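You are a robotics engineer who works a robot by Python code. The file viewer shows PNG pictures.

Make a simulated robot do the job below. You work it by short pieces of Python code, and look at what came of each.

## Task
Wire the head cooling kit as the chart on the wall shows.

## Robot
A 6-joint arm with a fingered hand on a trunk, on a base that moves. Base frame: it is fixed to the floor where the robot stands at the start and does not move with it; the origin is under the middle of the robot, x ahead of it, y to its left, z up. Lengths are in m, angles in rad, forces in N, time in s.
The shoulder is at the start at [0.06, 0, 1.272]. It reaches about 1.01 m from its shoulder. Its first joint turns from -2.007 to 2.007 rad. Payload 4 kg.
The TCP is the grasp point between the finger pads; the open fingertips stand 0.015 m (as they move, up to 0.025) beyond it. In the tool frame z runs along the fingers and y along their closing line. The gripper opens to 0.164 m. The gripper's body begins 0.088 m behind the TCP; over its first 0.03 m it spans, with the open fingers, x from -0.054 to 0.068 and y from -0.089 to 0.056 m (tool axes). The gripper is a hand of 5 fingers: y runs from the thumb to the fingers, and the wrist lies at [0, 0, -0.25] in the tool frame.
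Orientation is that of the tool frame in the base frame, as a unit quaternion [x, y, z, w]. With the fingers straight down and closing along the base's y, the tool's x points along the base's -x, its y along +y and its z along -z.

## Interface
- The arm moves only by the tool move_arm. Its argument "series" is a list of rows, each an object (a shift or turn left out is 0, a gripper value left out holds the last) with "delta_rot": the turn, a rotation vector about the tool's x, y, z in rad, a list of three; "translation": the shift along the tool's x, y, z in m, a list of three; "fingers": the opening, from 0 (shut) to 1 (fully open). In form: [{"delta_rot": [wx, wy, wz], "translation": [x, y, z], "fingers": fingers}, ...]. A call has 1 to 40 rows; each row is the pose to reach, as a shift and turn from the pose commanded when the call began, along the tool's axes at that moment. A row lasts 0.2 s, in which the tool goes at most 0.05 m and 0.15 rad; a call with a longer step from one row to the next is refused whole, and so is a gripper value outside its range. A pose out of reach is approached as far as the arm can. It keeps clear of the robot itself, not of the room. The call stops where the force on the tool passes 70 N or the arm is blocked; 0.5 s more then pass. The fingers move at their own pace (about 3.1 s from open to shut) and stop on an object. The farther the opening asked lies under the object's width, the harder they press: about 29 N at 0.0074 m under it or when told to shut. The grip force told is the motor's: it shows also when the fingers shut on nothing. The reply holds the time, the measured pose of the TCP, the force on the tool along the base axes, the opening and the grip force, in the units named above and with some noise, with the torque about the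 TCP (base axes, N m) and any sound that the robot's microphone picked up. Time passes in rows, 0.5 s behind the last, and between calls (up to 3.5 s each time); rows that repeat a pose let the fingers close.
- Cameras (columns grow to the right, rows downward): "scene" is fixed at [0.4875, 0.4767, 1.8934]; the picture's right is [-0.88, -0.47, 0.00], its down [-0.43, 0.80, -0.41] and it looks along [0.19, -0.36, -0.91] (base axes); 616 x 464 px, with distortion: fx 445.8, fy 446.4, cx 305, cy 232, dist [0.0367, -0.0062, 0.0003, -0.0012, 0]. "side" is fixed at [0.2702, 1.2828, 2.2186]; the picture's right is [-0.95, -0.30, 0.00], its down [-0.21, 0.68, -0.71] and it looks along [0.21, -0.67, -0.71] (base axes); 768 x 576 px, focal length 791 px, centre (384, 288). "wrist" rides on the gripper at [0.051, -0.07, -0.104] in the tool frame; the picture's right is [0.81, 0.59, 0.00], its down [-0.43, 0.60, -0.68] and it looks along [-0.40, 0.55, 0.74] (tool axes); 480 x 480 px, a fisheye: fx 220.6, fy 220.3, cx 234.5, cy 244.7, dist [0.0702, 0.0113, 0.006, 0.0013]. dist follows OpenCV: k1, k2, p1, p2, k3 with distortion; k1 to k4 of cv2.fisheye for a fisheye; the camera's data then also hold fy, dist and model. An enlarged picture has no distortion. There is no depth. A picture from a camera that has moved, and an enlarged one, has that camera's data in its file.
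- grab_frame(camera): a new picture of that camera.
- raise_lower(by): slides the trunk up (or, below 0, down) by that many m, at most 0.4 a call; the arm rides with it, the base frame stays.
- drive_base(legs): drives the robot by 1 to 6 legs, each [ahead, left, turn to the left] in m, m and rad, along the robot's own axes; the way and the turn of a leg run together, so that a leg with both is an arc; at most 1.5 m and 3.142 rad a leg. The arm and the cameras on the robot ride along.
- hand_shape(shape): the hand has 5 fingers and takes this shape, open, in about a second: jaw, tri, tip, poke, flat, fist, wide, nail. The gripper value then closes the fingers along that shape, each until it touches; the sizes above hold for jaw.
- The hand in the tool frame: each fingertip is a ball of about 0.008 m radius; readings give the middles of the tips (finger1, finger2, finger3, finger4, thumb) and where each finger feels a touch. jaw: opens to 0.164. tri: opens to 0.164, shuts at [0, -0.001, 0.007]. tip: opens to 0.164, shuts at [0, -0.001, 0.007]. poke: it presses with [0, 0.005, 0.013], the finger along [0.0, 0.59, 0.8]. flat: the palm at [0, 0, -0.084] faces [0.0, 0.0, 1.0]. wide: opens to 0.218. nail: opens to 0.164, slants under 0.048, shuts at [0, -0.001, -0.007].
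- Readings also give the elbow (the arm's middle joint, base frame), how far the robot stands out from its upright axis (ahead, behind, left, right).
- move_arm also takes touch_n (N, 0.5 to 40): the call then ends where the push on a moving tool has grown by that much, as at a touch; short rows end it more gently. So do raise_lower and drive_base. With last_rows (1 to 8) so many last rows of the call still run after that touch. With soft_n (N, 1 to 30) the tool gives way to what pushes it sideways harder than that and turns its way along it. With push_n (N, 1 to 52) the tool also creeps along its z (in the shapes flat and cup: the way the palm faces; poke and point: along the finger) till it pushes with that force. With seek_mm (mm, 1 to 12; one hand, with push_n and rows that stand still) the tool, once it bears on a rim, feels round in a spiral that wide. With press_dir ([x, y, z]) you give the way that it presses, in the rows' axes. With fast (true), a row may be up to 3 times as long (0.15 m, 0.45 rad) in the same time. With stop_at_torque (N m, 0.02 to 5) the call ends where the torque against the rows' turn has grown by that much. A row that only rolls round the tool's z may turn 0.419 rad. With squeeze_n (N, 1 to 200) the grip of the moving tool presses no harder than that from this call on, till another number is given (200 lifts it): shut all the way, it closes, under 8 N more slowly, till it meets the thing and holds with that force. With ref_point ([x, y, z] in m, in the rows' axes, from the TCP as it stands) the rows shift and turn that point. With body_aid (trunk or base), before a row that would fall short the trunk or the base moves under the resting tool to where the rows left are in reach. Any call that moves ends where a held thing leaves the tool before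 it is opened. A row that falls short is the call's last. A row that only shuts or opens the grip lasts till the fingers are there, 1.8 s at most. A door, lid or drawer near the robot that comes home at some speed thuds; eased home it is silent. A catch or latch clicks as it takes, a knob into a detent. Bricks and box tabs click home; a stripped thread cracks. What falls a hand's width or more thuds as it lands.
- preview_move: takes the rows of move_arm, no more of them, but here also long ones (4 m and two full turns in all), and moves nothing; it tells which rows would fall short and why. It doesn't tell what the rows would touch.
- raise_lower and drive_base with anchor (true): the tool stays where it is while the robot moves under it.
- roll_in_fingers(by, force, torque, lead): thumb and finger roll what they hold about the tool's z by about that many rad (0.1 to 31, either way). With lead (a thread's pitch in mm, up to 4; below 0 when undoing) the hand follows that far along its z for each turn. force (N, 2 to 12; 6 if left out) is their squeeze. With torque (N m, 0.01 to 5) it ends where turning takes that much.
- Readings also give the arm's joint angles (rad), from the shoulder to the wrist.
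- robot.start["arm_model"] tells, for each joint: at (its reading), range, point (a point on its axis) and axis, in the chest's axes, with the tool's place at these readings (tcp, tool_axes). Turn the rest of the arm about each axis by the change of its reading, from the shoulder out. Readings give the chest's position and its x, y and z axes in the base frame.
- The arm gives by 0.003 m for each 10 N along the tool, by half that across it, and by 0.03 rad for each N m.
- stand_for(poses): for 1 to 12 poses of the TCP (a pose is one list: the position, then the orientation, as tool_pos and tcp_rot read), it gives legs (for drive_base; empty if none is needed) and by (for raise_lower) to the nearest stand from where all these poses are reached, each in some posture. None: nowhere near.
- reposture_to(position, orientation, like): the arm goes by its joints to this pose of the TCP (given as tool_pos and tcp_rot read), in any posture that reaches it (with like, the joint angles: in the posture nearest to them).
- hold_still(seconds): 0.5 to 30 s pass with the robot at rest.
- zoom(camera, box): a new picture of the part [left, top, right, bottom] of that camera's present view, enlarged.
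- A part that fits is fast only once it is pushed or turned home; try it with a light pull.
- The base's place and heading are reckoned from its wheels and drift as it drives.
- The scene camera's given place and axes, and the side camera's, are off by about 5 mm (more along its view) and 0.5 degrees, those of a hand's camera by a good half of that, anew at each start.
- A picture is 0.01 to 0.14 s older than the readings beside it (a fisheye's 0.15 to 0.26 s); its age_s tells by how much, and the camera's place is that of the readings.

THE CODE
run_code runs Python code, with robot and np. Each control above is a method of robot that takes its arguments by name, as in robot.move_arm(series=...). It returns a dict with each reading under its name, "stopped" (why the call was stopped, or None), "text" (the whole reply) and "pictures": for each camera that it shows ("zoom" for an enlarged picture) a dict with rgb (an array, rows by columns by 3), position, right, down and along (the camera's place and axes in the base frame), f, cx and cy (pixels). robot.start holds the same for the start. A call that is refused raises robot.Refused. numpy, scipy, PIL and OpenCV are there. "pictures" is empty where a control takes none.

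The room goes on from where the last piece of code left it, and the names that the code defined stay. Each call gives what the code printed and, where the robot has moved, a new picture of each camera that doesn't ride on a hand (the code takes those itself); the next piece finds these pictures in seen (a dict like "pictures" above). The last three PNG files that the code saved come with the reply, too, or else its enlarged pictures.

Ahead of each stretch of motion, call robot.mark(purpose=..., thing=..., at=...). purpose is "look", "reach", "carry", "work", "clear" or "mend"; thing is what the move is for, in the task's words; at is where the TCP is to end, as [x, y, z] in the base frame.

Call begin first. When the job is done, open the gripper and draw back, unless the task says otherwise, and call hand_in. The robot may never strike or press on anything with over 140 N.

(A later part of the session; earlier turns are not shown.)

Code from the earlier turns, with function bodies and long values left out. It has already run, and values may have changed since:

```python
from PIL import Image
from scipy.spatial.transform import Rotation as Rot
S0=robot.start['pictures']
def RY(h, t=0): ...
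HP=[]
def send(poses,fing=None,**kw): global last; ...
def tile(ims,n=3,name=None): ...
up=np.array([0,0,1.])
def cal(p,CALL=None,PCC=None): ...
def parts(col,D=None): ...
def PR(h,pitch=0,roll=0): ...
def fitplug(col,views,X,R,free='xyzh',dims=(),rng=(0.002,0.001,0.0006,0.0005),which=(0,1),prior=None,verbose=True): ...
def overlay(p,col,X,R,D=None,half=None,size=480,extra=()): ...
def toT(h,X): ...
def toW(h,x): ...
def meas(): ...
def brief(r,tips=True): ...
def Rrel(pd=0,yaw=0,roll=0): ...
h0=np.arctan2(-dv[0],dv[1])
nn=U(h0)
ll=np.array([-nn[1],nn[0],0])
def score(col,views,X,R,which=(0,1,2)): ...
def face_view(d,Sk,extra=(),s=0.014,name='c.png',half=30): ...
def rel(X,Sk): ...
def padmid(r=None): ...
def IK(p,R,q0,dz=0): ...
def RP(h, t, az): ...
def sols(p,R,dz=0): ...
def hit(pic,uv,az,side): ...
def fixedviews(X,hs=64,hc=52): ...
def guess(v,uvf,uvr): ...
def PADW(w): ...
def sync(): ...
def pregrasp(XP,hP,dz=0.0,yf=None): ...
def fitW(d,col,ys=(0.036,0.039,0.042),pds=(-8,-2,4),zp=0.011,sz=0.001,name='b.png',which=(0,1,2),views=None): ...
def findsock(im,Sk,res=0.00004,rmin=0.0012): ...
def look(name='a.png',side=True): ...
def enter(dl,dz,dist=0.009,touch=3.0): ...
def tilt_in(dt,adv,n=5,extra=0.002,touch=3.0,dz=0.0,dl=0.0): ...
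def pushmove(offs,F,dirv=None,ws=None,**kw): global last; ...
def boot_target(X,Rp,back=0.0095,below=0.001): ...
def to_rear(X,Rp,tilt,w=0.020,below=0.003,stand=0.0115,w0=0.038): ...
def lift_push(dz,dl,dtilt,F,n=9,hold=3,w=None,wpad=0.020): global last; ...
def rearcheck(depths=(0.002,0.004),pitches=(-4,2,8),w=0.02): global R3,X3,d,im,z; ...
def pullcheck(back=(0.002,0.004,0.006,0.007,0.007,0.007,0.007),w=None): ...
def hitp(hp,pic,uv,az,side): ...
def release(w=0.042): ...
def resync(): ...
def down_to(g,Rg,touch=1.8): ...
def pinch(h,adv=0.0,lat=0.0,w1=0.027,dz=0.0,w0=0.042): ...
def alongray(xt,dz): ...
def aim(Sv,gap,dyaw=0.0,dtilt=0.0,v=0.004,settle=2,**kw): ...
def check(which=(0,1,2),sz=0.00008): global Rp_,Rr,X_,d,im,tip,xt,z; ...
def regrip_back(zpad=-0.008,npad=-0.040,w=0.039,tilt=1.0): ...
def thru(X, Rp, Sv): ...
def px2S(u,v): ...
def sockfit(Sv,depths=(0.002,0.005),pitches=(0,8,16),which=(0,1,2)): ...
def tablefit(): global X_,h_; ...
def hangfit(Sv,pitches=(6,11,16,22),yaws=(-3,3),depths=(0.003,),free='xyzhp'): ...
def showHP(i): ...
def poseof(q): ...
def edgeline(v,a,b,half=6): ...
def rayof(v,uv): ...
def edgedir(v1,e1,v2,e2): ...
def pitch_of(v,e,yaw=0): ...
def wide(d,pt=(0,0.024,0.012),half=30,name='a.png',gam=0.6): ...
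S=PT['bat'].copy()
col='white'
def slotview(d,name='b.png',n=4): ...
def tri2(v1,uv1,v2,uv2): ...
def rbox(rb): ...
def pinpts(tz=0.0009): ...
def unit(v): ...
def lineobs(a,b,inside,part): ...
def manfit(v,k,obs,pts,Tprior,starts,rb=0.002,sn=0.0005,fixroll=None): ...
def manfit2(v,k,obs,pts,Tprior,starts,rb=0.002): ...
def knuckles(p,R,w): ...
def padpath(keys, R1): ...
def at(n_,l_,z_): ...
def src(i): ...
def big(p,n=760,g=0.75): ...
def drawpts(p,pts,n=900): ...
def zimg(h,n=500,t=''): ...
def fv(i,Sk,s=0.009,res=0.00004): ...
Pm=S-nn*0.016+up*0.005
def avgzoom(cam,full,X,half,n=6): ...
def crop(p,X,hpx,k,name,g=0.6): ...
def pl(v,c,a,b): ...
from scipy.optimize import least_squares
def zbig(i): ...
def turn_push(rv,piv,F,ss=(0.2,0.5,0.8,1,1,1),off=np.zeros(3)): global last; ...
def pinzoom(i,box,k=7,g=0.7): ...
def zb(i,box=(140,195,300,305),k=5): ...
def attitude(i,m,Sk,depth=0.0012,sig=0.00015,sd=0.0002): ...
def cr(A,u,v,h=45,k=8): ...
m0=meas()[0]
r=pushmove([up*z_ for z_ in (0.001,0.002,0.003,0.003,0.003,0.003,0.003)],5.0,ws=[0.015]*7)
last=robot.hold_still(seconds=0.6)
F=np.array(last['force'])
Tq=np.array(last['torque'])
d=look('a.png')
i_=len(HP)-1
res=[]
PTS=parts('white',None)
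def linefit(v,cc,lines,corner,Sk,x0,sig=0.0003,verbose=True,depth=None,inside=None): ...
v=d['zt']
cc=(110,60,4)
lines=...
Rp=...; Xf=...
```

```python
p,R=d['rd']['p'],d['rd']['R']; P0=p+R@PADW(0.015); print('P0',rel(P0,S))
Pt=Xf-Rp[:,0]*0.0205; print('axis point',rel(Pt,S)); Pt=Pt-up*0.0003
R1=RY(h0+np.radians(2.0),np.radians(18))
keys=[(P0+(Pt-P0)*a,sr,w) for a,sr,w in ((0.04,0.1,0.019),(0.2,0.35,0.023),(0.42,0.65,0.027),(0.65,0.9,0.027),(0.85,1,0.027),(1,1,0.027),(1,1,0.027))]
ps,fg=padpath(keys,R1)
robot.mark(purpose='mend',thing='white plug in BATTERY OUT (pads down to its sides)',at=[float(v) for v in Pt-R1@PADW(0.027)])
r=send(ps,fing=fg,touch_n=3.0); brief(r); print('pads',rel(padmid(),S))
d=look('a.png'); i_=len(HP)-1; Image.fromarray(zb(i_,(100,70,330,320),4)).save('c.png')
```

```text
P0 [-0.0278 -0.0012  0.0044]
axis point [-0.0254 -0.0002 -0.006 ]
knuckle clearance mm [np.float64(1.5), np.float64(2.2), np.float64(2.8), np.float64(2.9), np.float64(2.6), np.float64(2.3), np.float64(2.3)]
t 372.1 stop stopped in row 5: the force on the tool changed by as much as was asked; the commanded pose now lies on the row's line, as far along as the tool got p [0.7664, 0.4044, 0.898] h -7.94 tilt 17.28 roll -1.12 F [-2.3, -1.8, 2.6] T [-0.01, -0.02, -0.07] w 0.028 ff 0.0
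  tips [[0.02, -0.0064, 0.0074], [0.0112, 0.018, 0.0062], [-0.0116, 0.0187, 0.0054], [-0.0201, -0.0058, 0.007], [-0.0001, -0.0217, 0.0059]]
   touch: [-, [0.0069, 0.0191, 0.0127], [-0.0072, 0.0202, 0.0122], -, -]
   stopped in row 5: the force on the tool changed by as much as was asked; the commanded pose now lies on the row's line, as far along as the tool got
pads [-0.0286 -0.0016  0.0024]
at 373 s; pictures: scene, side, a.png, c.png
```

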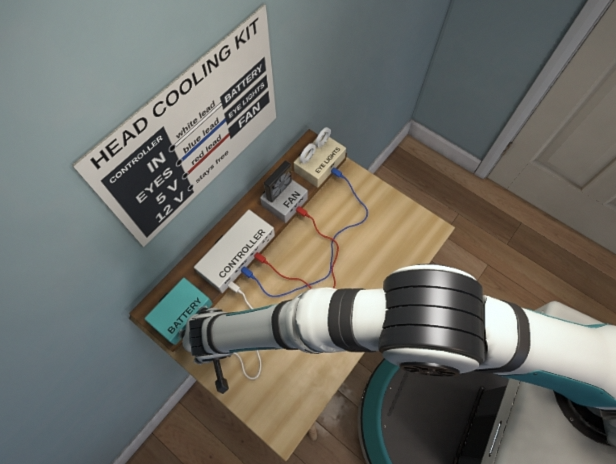

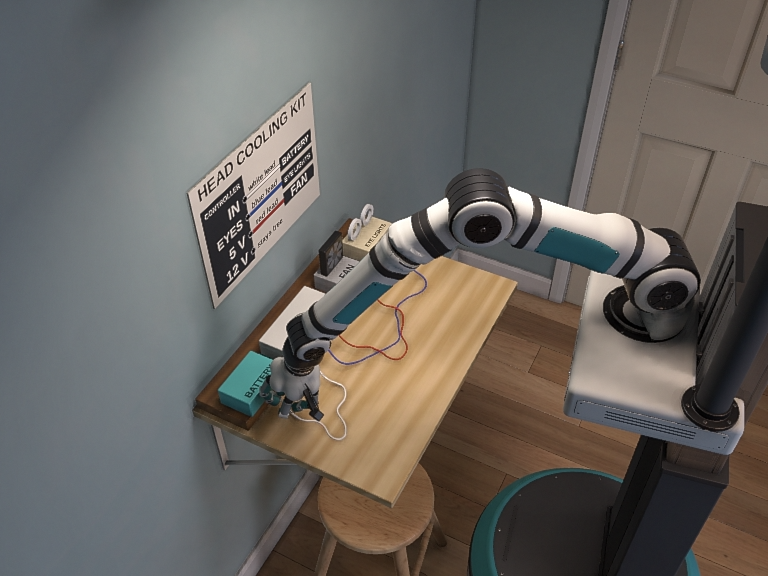

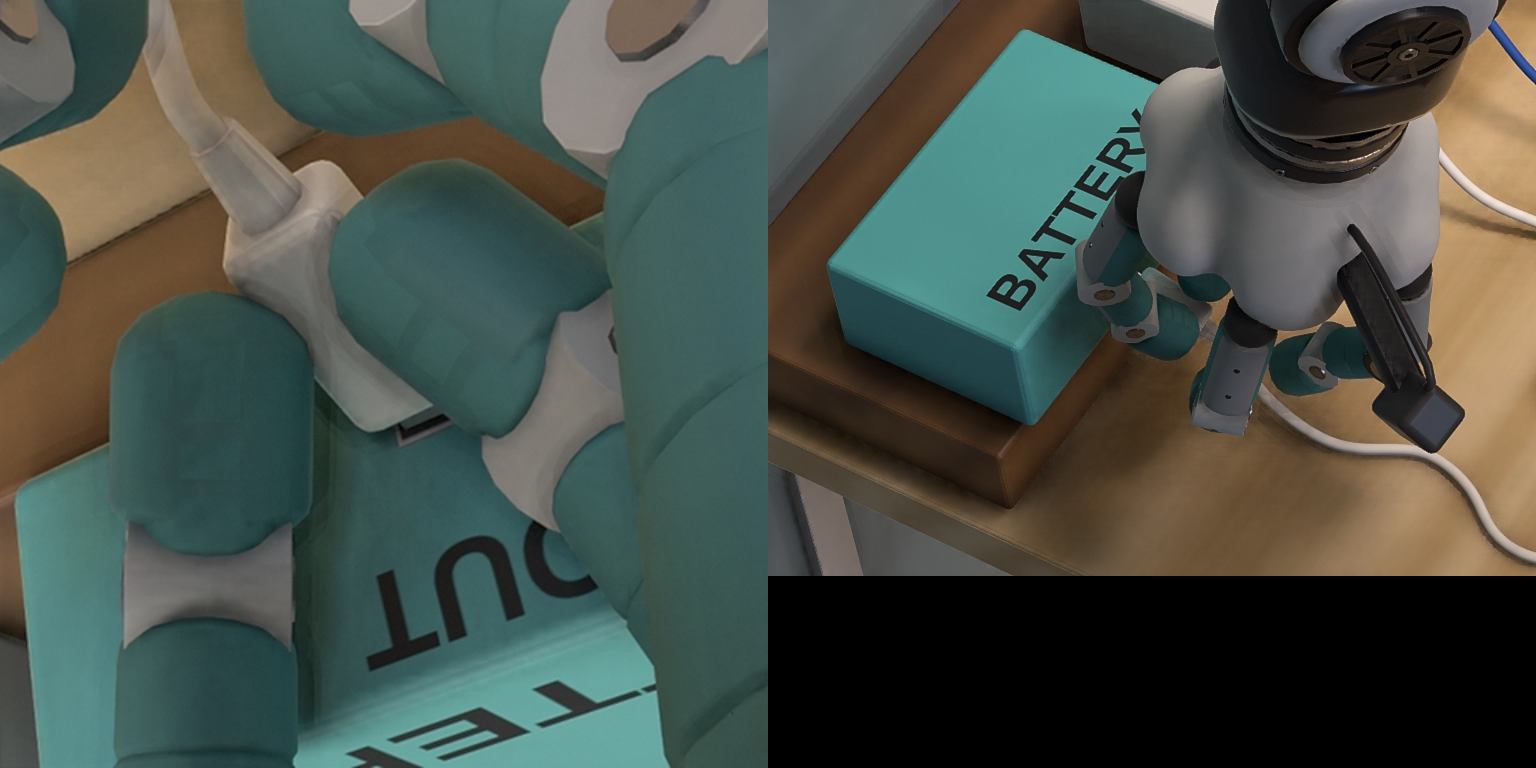

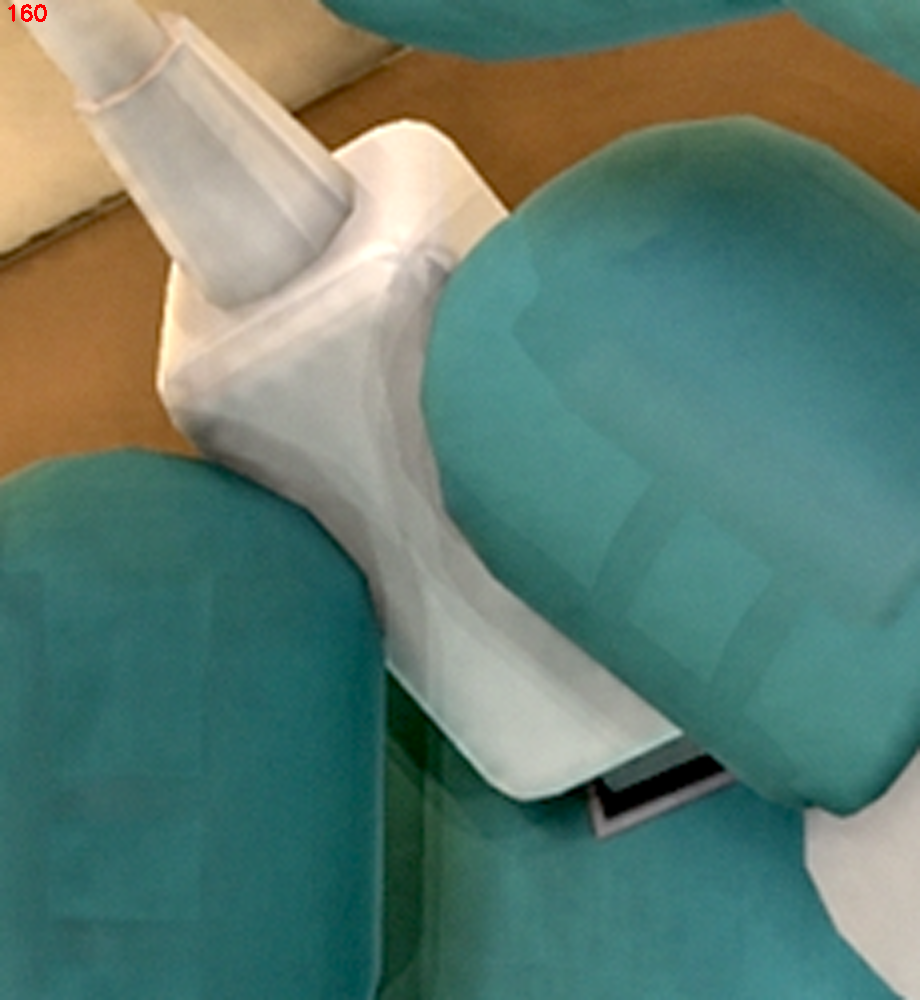

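```python
v=d['zt']; cc=(100,70,4)
lines=[((388,666),(490,778),0,0,0.012),((550,795),(680,735),0,1,0.015),((158,370),(172,265),0,2,0.03),((80,110),(170,255),1,None,0),((190,22),(335,155),1,None,0),((340,150),(395,122),0,None,0),((450,140),(508,210),0,0,0.04)]
def lf2(lines_a,lines_b): pass
for dep in (0.0015,0.0025,0.0035,None):
    (Xf,Rp),x=linefit(v,cc,[l for k,l in enumerate(lines) if k!=4],(597,840),S,[0,0.3,0,0.003,0,0],depth=dep,inside=(300,330))
Image.fromarray(overlay(v,col,Xf,Rp,size=900)).save('b.png')
print('face',rel(Xf,S),'D20',rel(Xf-Rp[:,0]*0.020,S),'rear',rel(Xf-Rp[:,0]*0.0272,S),'pads',rel(toW(d,PADW(0.027)),S))
z,im=face_view(d,S)
```

```text
ypr [ 2.1 20.   0.8] depth,l,z [1.5  0.39 0.25] cost 3.3 [ 0.1  0.5  0.4 -0.6  0.7  0.8 -0.9  0.5 -0.4  0.9 -0.4]
ypr [ 3.3 22.7  0.4] depth,l,z [ 2.5   0.21 -0.15] cost 1.0 [-0.   0.3  0.8 -0.1 -0.3  0.   0.1  0.4 -0.2  0.3 -0.4]
ypr [ 4.4 25.   0.7] depth,l,z [ 3.5   0.04 -0.67] cost 4.9 [-0.1 -0.1  1.   0.8 -0.8  0.2  1.4  0.  -0.7 -0.  -0.3]
ypr [ 3.2 22.5  0.3] depth,l,z [ 2.4   0.23 -0.1 ] cost 0.9 [ 0.3  0.7 -0.2 -0.3 -0.   0.   0.4 -0.2  0.3 -0.4]
face [-0.0069  0.0005 -0.0007] D20 [-0.0253 -0.0005 -0.0083] rear [-0.032  -0.0009 -0.0111] pads [-0.029  -0.001   0.0013]
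at 373 s; pictures: b.png, c.png
```

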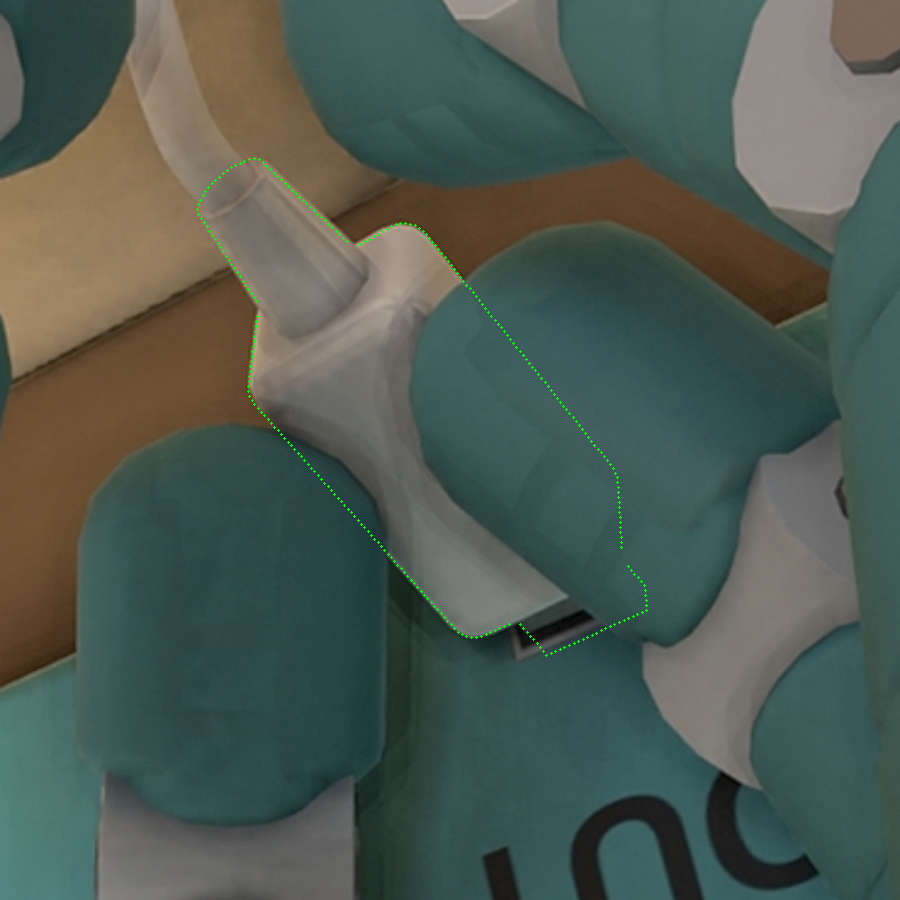

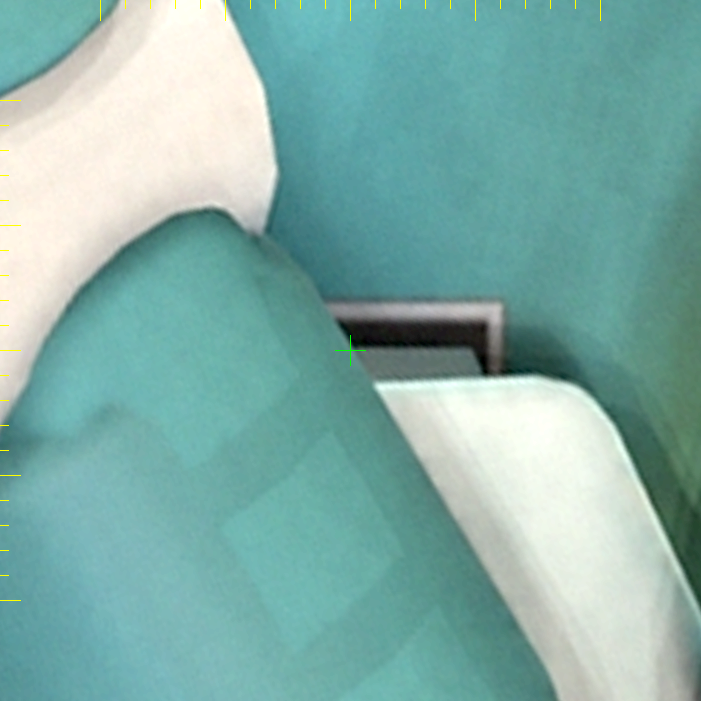

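```python
resync()
p,R=d['rd']['p'],d['rd']['R']; P0=p+R@PADW(0.027); Po=p+R@PADW(0.037)
Pt=Xf-Rp[:,0]*0.0205+up*0.0002; print('from',rel(P0,S),rel(Po,S),'to',rel(Pt,S))
R1=RY(h0+np.radians(2.5),np.radians(18))
keys=[(Po+up*0.0003,0,0.037),(Po+up*0.0003,0,0.037)]+[(Po+(Pt-Po)*a,sr,0.037) for a,sr in ((0.2,0.4),(0.55,0.8),(0.85,1),(1,1))]
keys+=[(Pt-nn*0.0008,1,0.032),(Pt-nn*0.001,1,0.027),(Pt+nn*0.0002,1,0.027),(Pt+nn*0.0008,1,0.027),(Pt+nn*0.0008,1,0.027)]
ps,fg=padpath(keys,R1)
robot.mark(purpose='mend',thing='white plug in BATTERY OUT (pinch it at mid-height)',at=[float(v) for v in Pt-R1@PADW(0.027)])
r=send(ps,fing=fg); brief(r); print('pads',rel(padmid(),S))
d=look('a.png'); i_=len(HP)-1; Image.fromarray(zb(i_,(100,90,350,360),4)).save('c.png')
```

```text
from [-0.029  -0.001   0.0013] [-0.0251 -0.0009  0.0025] to [-0.0258 -0.0005 -0.0083]
knuckle clearance mm [np.float64(2.6), np.float64(2.6), np.float64(2.8), np.float64(3.1), np.float64(3.3), np.float64(3.4), np.float64(3.7), np.float64(3.4), np.float64(2.2), np.float64(1.6), np.float64(1.6)]
t 375.9 stop None p [0.7705, 0.4053, 0.8876] h -7.9 tilt 18.07 roll 0.57 F [0.3, 0.4, -0.1] T [0.01, 0.03, 0.0] w 0.0278 ff 10.4
  tips [[0.0074, -0.0032, -0.0005], [0.0119, 0.0087, 0.0014], [-0.0135, 0.0088, 0.0024], [-0.007, -0.003, -0.0009], [-0.0002, -0.0135, 0.0023]]
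   touch: [[0.006, 0.0015, -0.0017], [0.0071, 0.0071, 0.0021], [-0.008, 0.0081, 0.0022], [-0.0062, 0.0015, -0.0026], -]
pads [-0.035  -0.0008 -0.007 ]
at 377 s; pictures: scene, side, a.png, c.png
```

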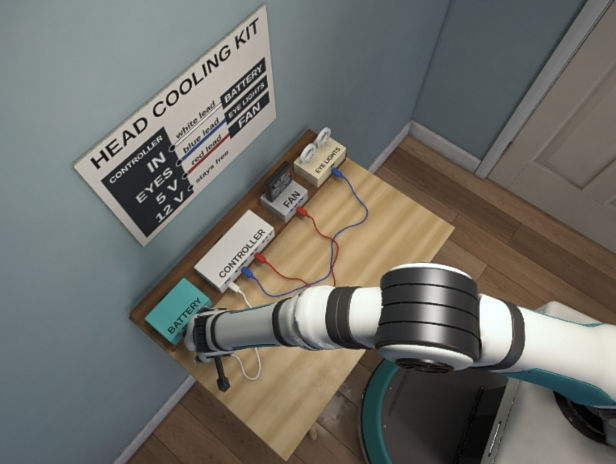

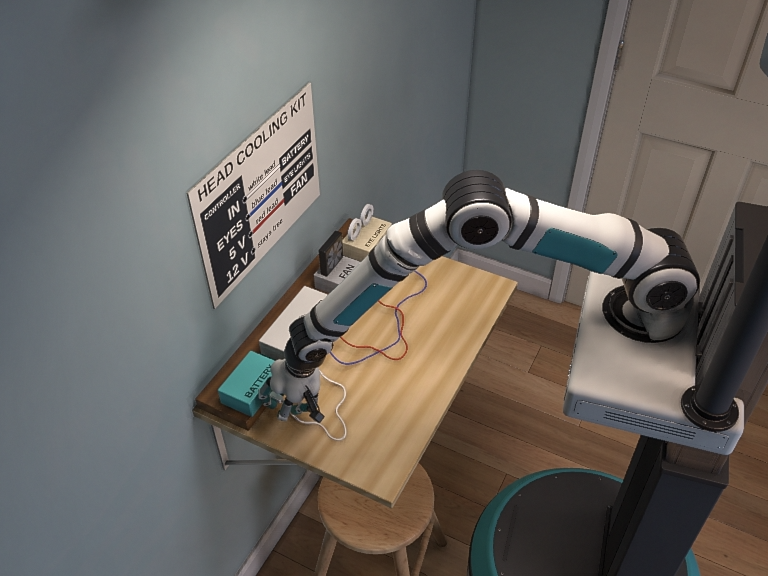

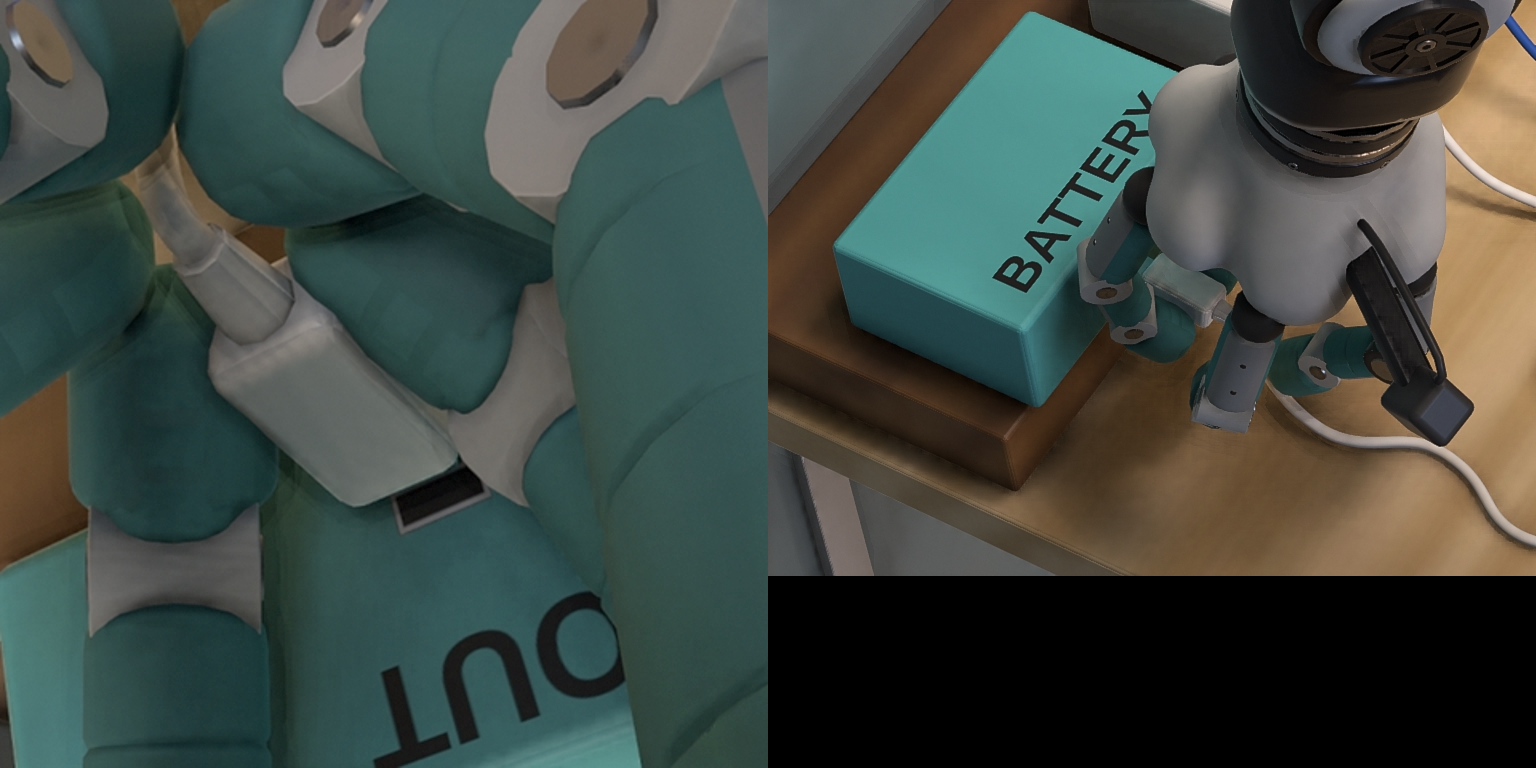

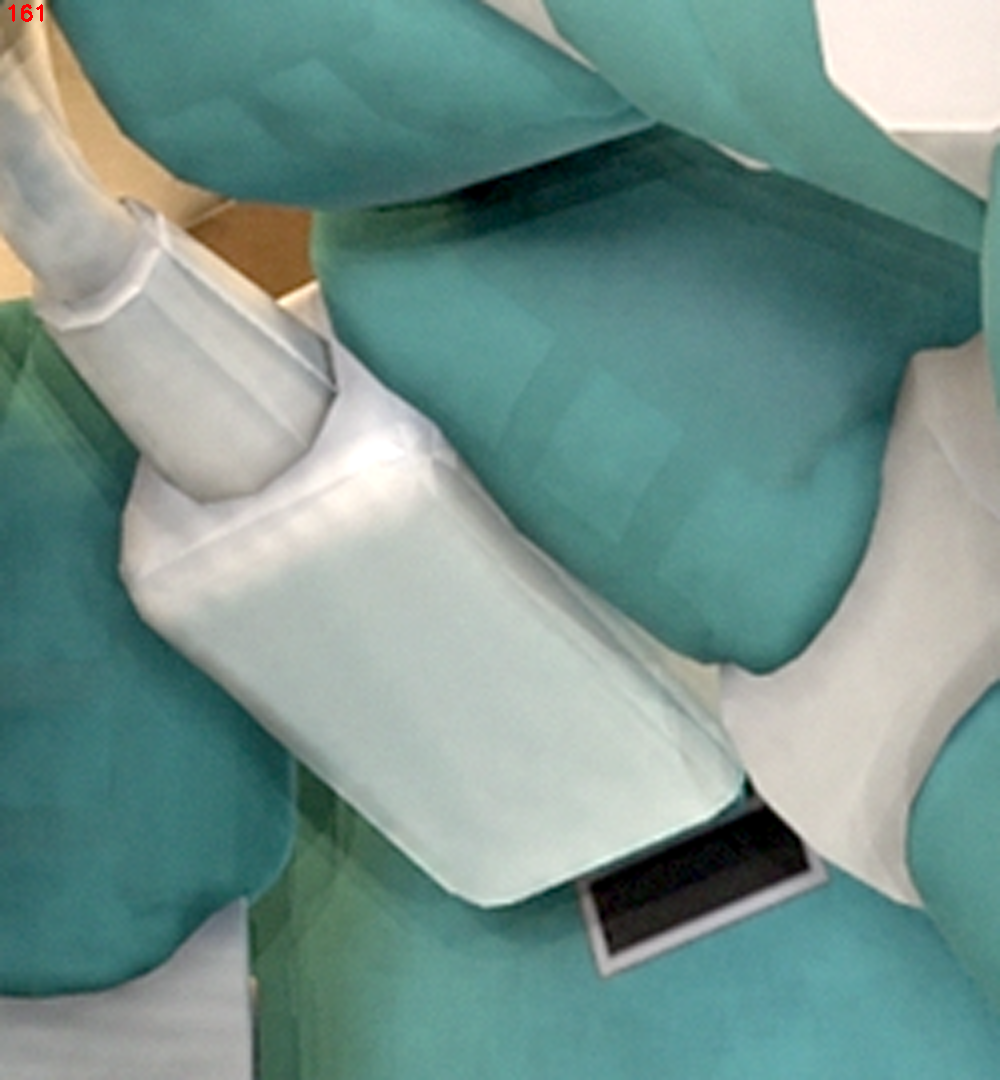

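```python
v=d['zt']; res=[]
for zc_ in (0.002,0.005,0.008):
    for pd_ in (4,10,16):
        Rq=d['rd']['R']@Rrel(np.radians(pd_),0); 
        # start on the camera ray through the seen body
        C=cal(v)['position']; ry=rayof(v,(100+400/4,90+620/4)); ryT=d['rd']['R'].T@ry; CT=toT(d,C); t_=(zc_-0.002-CT[2])/ryT[2]; mid=C+ry*t_
        X0=mid+Rq[:,0]*0.0136-Rq[:,2]*0.002
        Xq,Rq,_=fitplug(col,[v],X0,Rq,free='xyzhpr',rng=(0.003,0.002,0.0012,0.0008,0.0005),which=(0,1),verbose=False)
        e=Rot.from_matrix(Rq).as_euler('ZYX'); sc=score(col,[v],Xq,Rq,(0,1)); res.append((sc,Xq,Rq))
        print(zc_,pd_,round(sc,1),'ypr',np.round(np.degrees([e[0]-h0,-e[1],e[2]]),1),'face T',np.round(toT(d,Xq)*1000,1),'rear T',np.round(toT(d,Xq-Rq[:,0]*0.0272)*1000,1),'tip',np.round(rel(Xq+Rq[:,0]*0.0066,S)*1000,1))
sc,Xq,Rq=max(res,key=lambda b:b[0])
zsA=avgzoom('side',S0['side'],Pm,64)
tile([overlay(v,col,Xq,Rq,size=760),overlay(zsA,col,Xq,Rq,size=760)],2,'b.png'); crop(zsA,Pm-nn*0.005,80,7,'a.png',0.8); z,im=face_view(d,S)
```

```text
0.002 4 11.8 ypr [19.9 35.5 58.3] face T [-3.2 47.8 15.4] rear T [-9.9 22.8 23.8] tip [11.1  0.5 -4. ]
0.002 10 10.0 ypr [-1.5  4.7 19. ] face T [-0.2 32.6  5.1] rear T [ 1.8  6.2 -1.1] tip [-5.   0.6 -2.2]
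0.002 16 5.6 ypr [ 0.7 -7.1 11.3] face T [-0.6 29.2  7.5] rear T [ 0.3  4.6 -4.1] tip [-7.5  0.3 -6.9]
0.005 4 13.1 ypr [34.  48.2 39.4] face T [-0.1 43.1  8.9] rear T [-9.7 22.1 23.2] tip [3.1 3.8 1.9]
0.005 10 10.8 ypr [0.1 7.7 3.8] face T [-0.6 34.9  6.3] rear T [0.6 8.2 1.4] tip [-2.5  0.4 -2.3]
0.005 16 9.2 ypr [-2.8  4.4  0.7] face T [-2.7 35.8  9.2] rear T [-0.1  9.5  2.8] tip [-0.7 -1.8 -5.2]
0.008 4 10.3 ypr [ 5.5 14.9 26.9] face T [-5.7 45.8 19.2] rear T [-7.  18.7 17.7] tip [ 11.9  -3.2 -10.4]
0.008 10 11.1 ypr [0.3 7.8 9.6] face T [-1.3 35.9  7.9] rear T [-0.2  9.2  3. ] tip [-1.1 -0.1 -3.5]
0.008 16 11.4 ypr [0.8 8.9 6.4] face T [-1.6 36.8  8.5] rear T [-0.7  9.9  4.1] tip [-0.  -0.3 -3.7]
at 377 s; pictures: b.png, a.png, c.png
```

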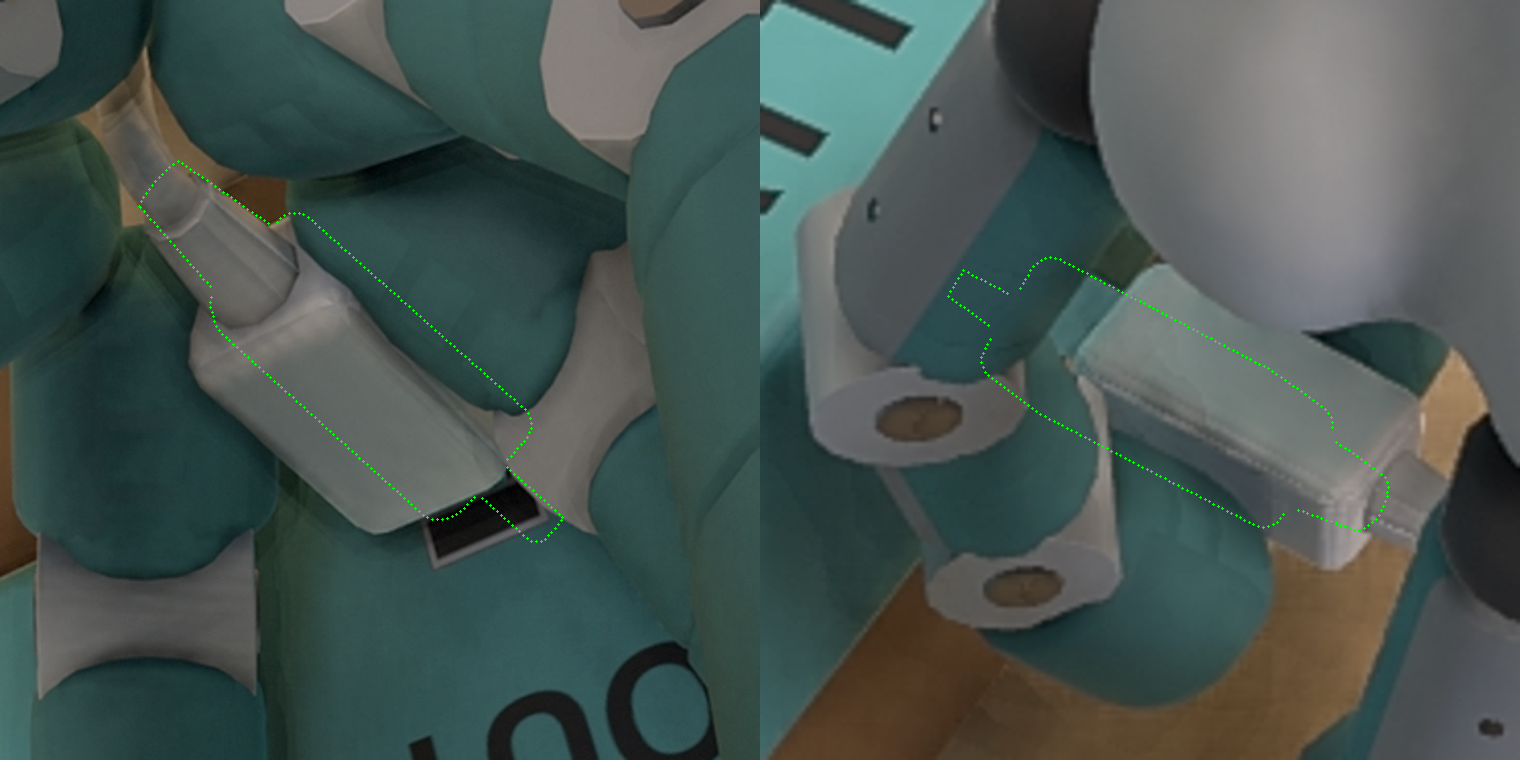

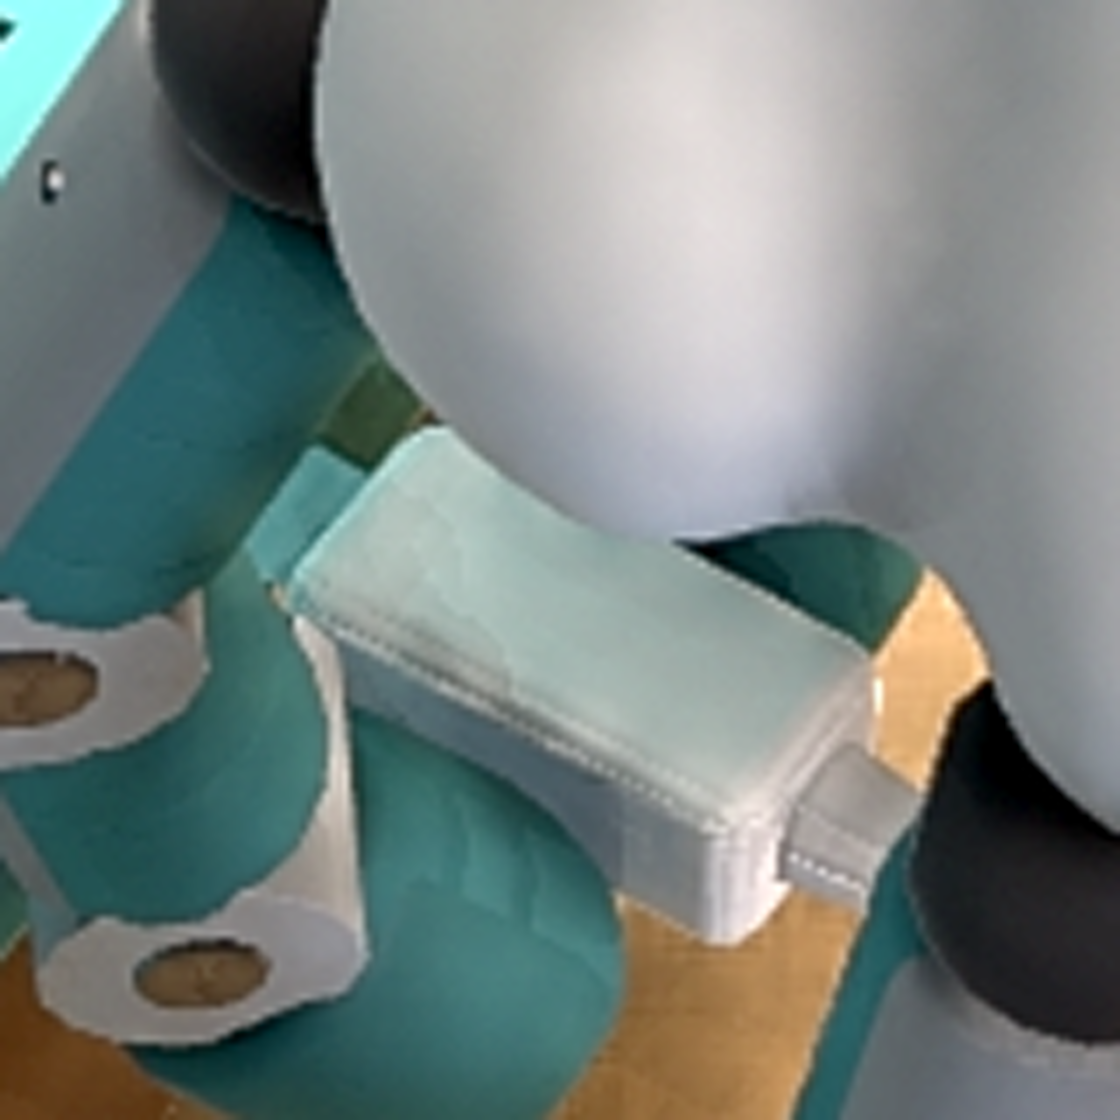

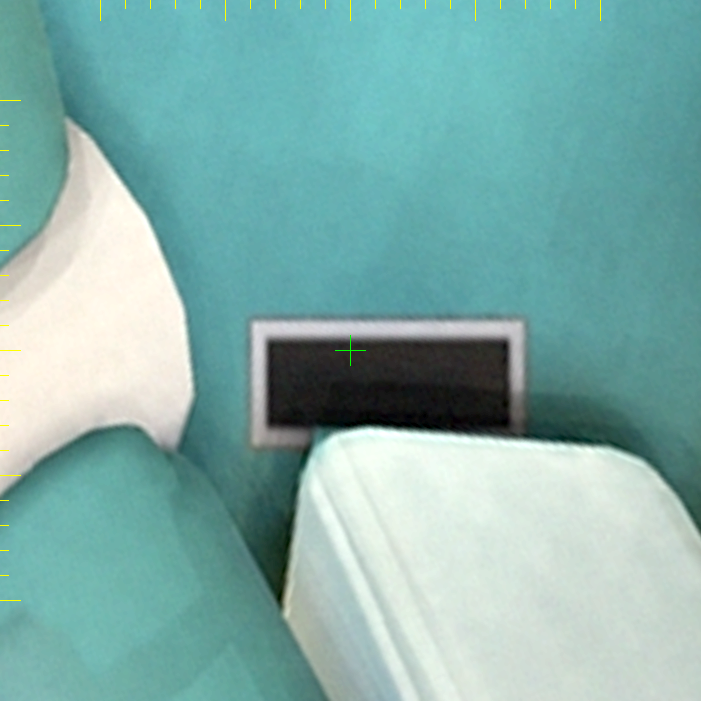

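```python
def twoview(vw,ccw,lw,corner,insw,vs_,ccs,ls_,inss,x0,verbose=True,so=0.0004):
    Cw=cal(vw)['position']; uv=lambda q,cc:((q[0]+.5)/cc[2]-.5+cc[0],(q[1]+.5)/cc[2]-.5+cc[1])
    ry=rayof(vw,uv(corner,ccw)); cr=Cw+ry*(((S-nn*0.003-Cw)@nn)/(ry@nn)); Sc=cr+ll*0.0055-up*0.0025
    L=[]
    for k,(v_,cc_,ln,ins_) in enumerate(((vw,ccw,lw,insw),(vs_,ccs,ls_,inss))):
        if v_ is None: continue
        for a,b,part,ax,sa,*io in ln:
            ins=rayof(v_,uv(io[0] if io else ins_,cc_)); n_=pl(v_,cc_,a,b); n_=-n_ if n_@ins>0 else n_; L.append((k,n_,part,ax,sa,cal(v_)['position']))
    def f(x):
        R=PR(h0+x[0],x[1],x[2]); tip=nn*x[3]+ll*x[4]+up*x[5]; out=[x[6]/so,x[7]/so]
        for k,n_,part,ax,sa,C in L:
            X=(Sc if k==0 else S+nn*x[6]+up*x[7])+tip-R[:,0]*0.0066
            out.append(((X+PTS[part]@R.T-C)@n_).max()/(0.00015 if k==0 else 0.0002))
            if ax is not None: out.append(R[:,ax]@n_/sa)
        return out
    o=least_squares(f,list(x0)+[0,0],x_scale=[1,1,1,.01,.01,.01,.01,.01]); x=o.x
    cov=np.linalg.inv(o.jac.T@o.jac); sd=np.sqrt(np.diag(cov))
    R=PR(h0+x[0],x[1],x[2]); tip=nn*x[3]+ll*x[4]+up*x[5]
    if verbose: print('ypr',np.round(np.degrees(x[:3]),1),'+-',np.round(np.degrees(sd[:3]),1),'tip from slot n,l,z',np.round(x[3:6]*1000,2),'+-',np.round(sd[3:6]*1000,2),'cost',round(o.cost,1),'\n',np.round(o.fun,1))
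    return Sc+tip-R[:,0]*0.0066,S+nn*x[6]+up*x[7]+tip-R[:,0]*0.0066,R,x,Sc
cs=crop(zsA,Pm-nn*0.005,80,7,'a.png',0.8); ccw=(100,90,4)
lw=[((165,640),(450,892),0,0,0.006),((530,897),(705,820),0,1,0.012),((122,530),(140,460),0,None,0),((45,325),(138,455),1,None,0,(200,350)),((165,215),(325,340),1,None,0,(200,350)),((280,298),(318,283),0,None,0)]
ls_=[((680,540),(850,635),0,0,0.012),((290,580),(410,440),0,1,0.02),((878,680),(876,745),0,None,0),((620,893),(700,940),0,None,0),((745,935),(782,890),0,None,0),((245,545),(315,448),2,None,0)]
Xw,Xs_,Rq,x,Sc=twoview(v,ccw,lw,(604,977),(420,680),zsA,cs,ls_,(600,680),[0,0.1,0,-0.002,0,-0.003])
print('face T',np.round(toT(d,Xw)*1000,1),'rear T',np.round(toT(d,Xw-Rq[:,0]*0.0272)*1000,1),'Sc',rel(Sc,S))
tile([overlay(v,col,Xw,Rq,size=760),overlay(zsA,col,Xs_,Rq,size=760,extra=[S])],2,'b.png');
```

```text
ypr [-3.6  2.4 -3.2] +- [0.5 0.8 0.8] tip from slot n,l,z [-1.76 -0.71 -2.92] +- [0.58 0.32 0.39] cost 70.1 
 [ 0.7  1.1 -0.  -1.7 -0.5 -1.9  5.4 -3.8  0.1 -5.2 -0.8 -1.2 -2.4 -0.8  2.8  1.4  1.9  6.2]
face T [-0.2 33.2  4.2] rear T [ 2.7  7.2 -3.1] Sc [-0.003   0.001   0.0015]
at 377 s; pictures: a.png, b.png
```

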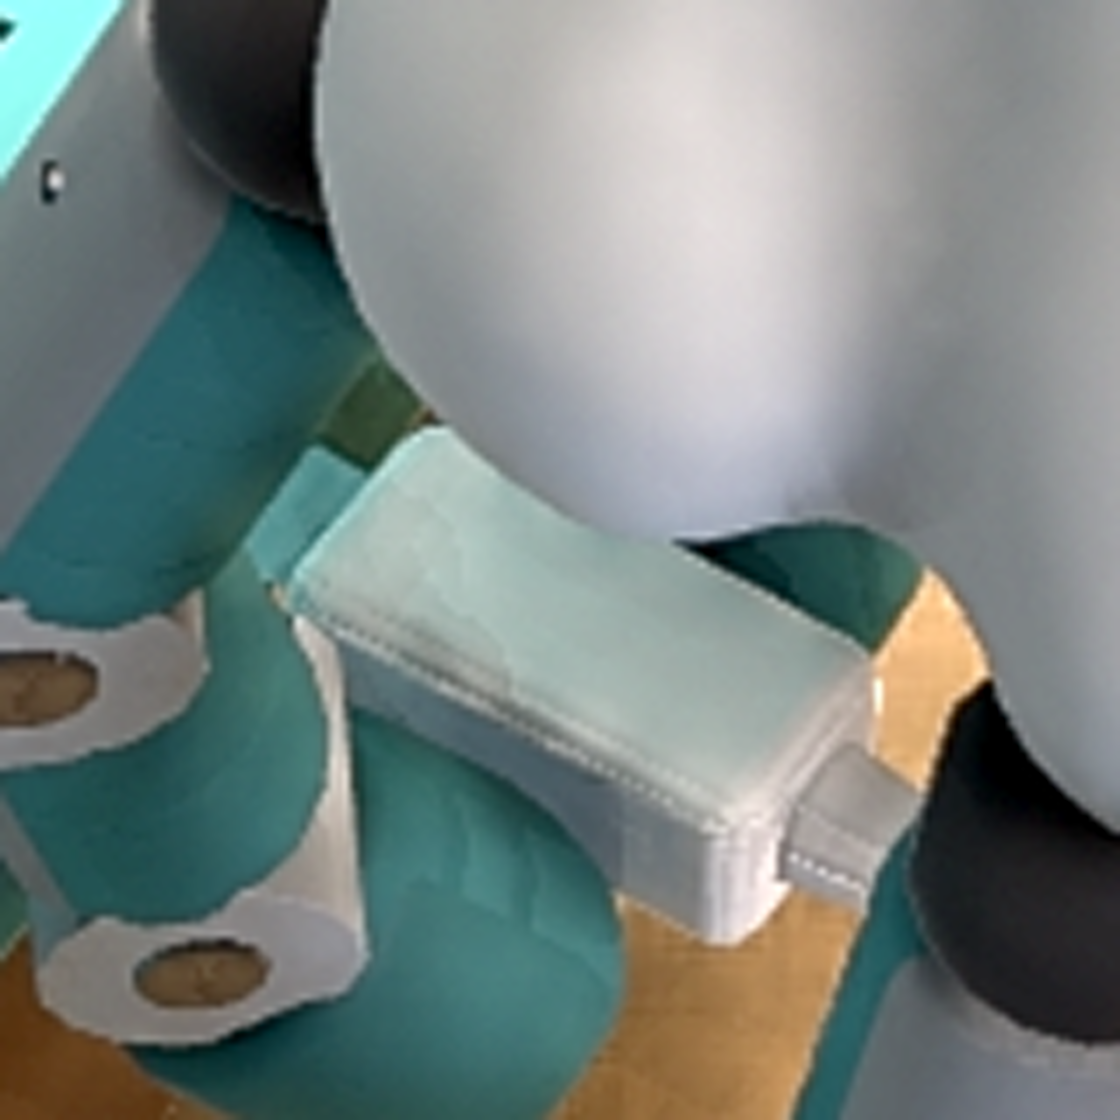

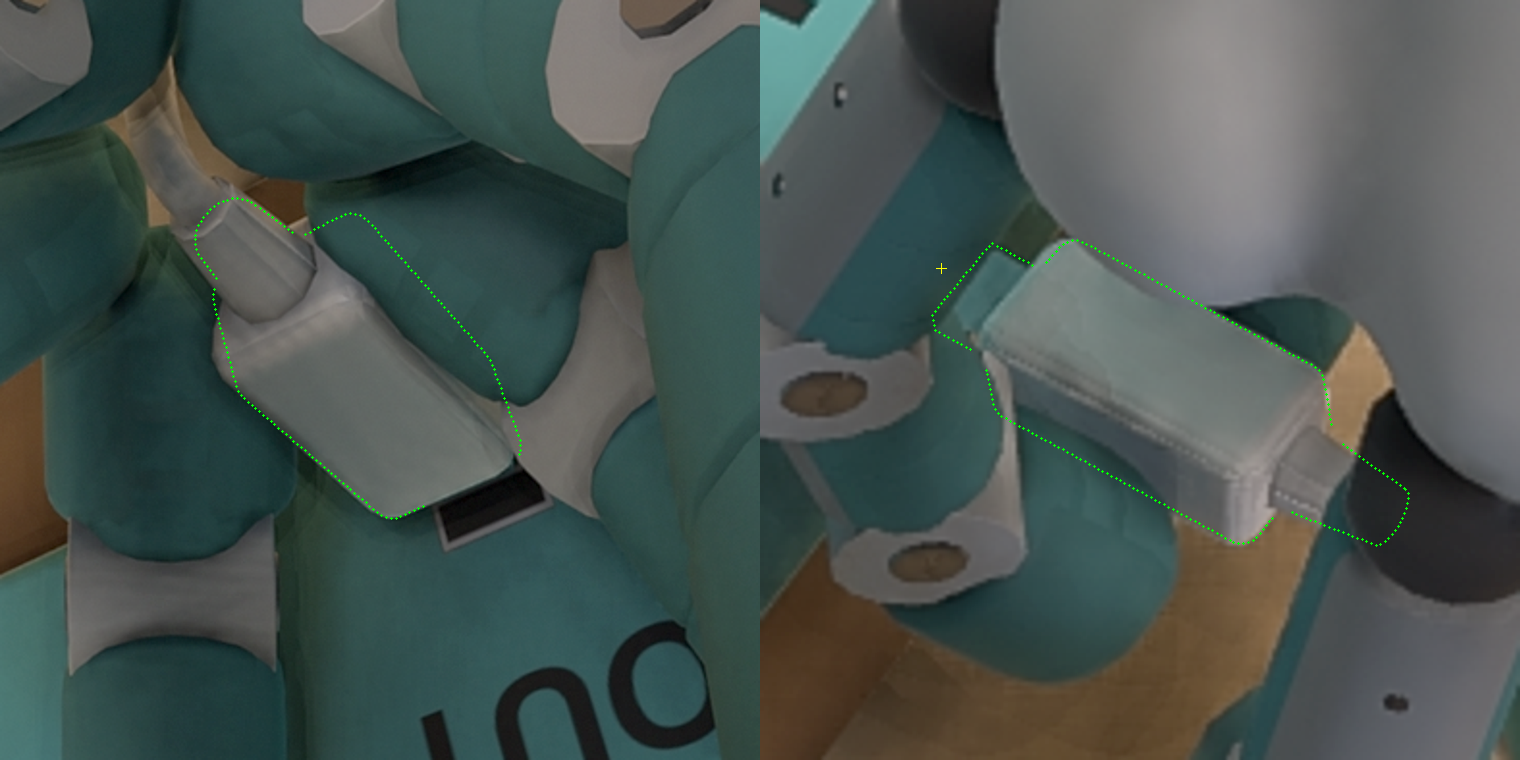

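```python
PTS=list(parts('white',None))
PTS[2]=np.array([[x_,sy*a,sz*b] for x_,a,b in ((0,0.00415,0.00125),(0.0045,0.00415,0.00125),(0.0066,0.00345,0.00055)) for sy in (1,-1) for sz in (1,-1)])
lw=[((165,640),(450,892),0,0,0.006),((530,897),(705,820),0,1,0.012),((119,560),(124,505),0,None,0),((45,325),(138,455),1,None,0,(200,350)),((165,215),(325,340),1,None,0,(200,350)),((280,298),(318,283),0,None,0),((744,750),(746,785),0,None,0)]
ls_=[((680,540),(850,635),0,0,0.012),((290,580),(410,440),0,1,0.02),((878,680),(876,745),0,None,0),((620,893),(700,940),0,None,0),((745,935),(782,890),0,None,0),((245,545),(315,448),2,None,0)]
for p0_ in (0.05,0.15,0.3):
    Xw,Xs_,Rq,x,Sc=twoview(v,ccw,lw,(604,977),(420,680),zsA,cs,ls_,(600,680),[0,p0_,0.05,-0.002,0,-0.003],so=0.001)
print('face T',np.round(toT(d,Xw)*1000,1),'rear T',np.round(toT(d,Xw-Rq[:,0]*0.0272)*1000,1),'Sc',rel(Sc,S))
tile([overlay(v,col,Xw,Rq,size=760),overlay(zsA,col,Xs_,Rq,size=760,extra=[S])],2,'b.png');
```

```text
ypr [-3.4  3.5 -2.3] +- [0.5 0.9 0.8] tip from slot n,l,z [-1.72 -1.02 -2.87] +- [0.95 0.3  0.45] cost 44.9 
 [ 0.5  0.4  0.5 -0.5 -1.7 -0.9  4.1 -2.9 -0.3 -3.4  1.6 -0.6 -0.7 -2.  -0.5  2.5  0.7  1.5  5.6]
ypr [-3.4  3.5 -2.3] +- [0.5 0.9 0.8] tip from slot n,l,z [-1.72 -1.02 -2.87] +- [0.95 0.3  0.45] cost 44.9 
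 [ 0.5  0.4  0.5 -0.5 -1.7 -0.9  4.1 -2.9 -0.3 -3.4  1.6 -0.6 -0.7 -2.  -0.5  2.5  0.7  1.5  5.6]
ypr [-3.4  3.5 -2.3] +- [0.5 0.9 0.8] tip from slot n,l,z [-1.72 -1.02 -2.87] +- [0.95 0.3  0.45] cost 44.9 
 [ 0.5  0.4  0.5 -0.5 -1.7 -0.9  4.1 -2.9 -0.3 -3.4  1.6 -0.6 -0.7 -2.  -0.5  2.5  0.7  1.5  5.6]
face T [-0.5 33.2  4.3] rear T [ 2.3  7.  -2.5] Sc [-0.003   0.001   0.0015]
at 377 s; pictures: b.png
```

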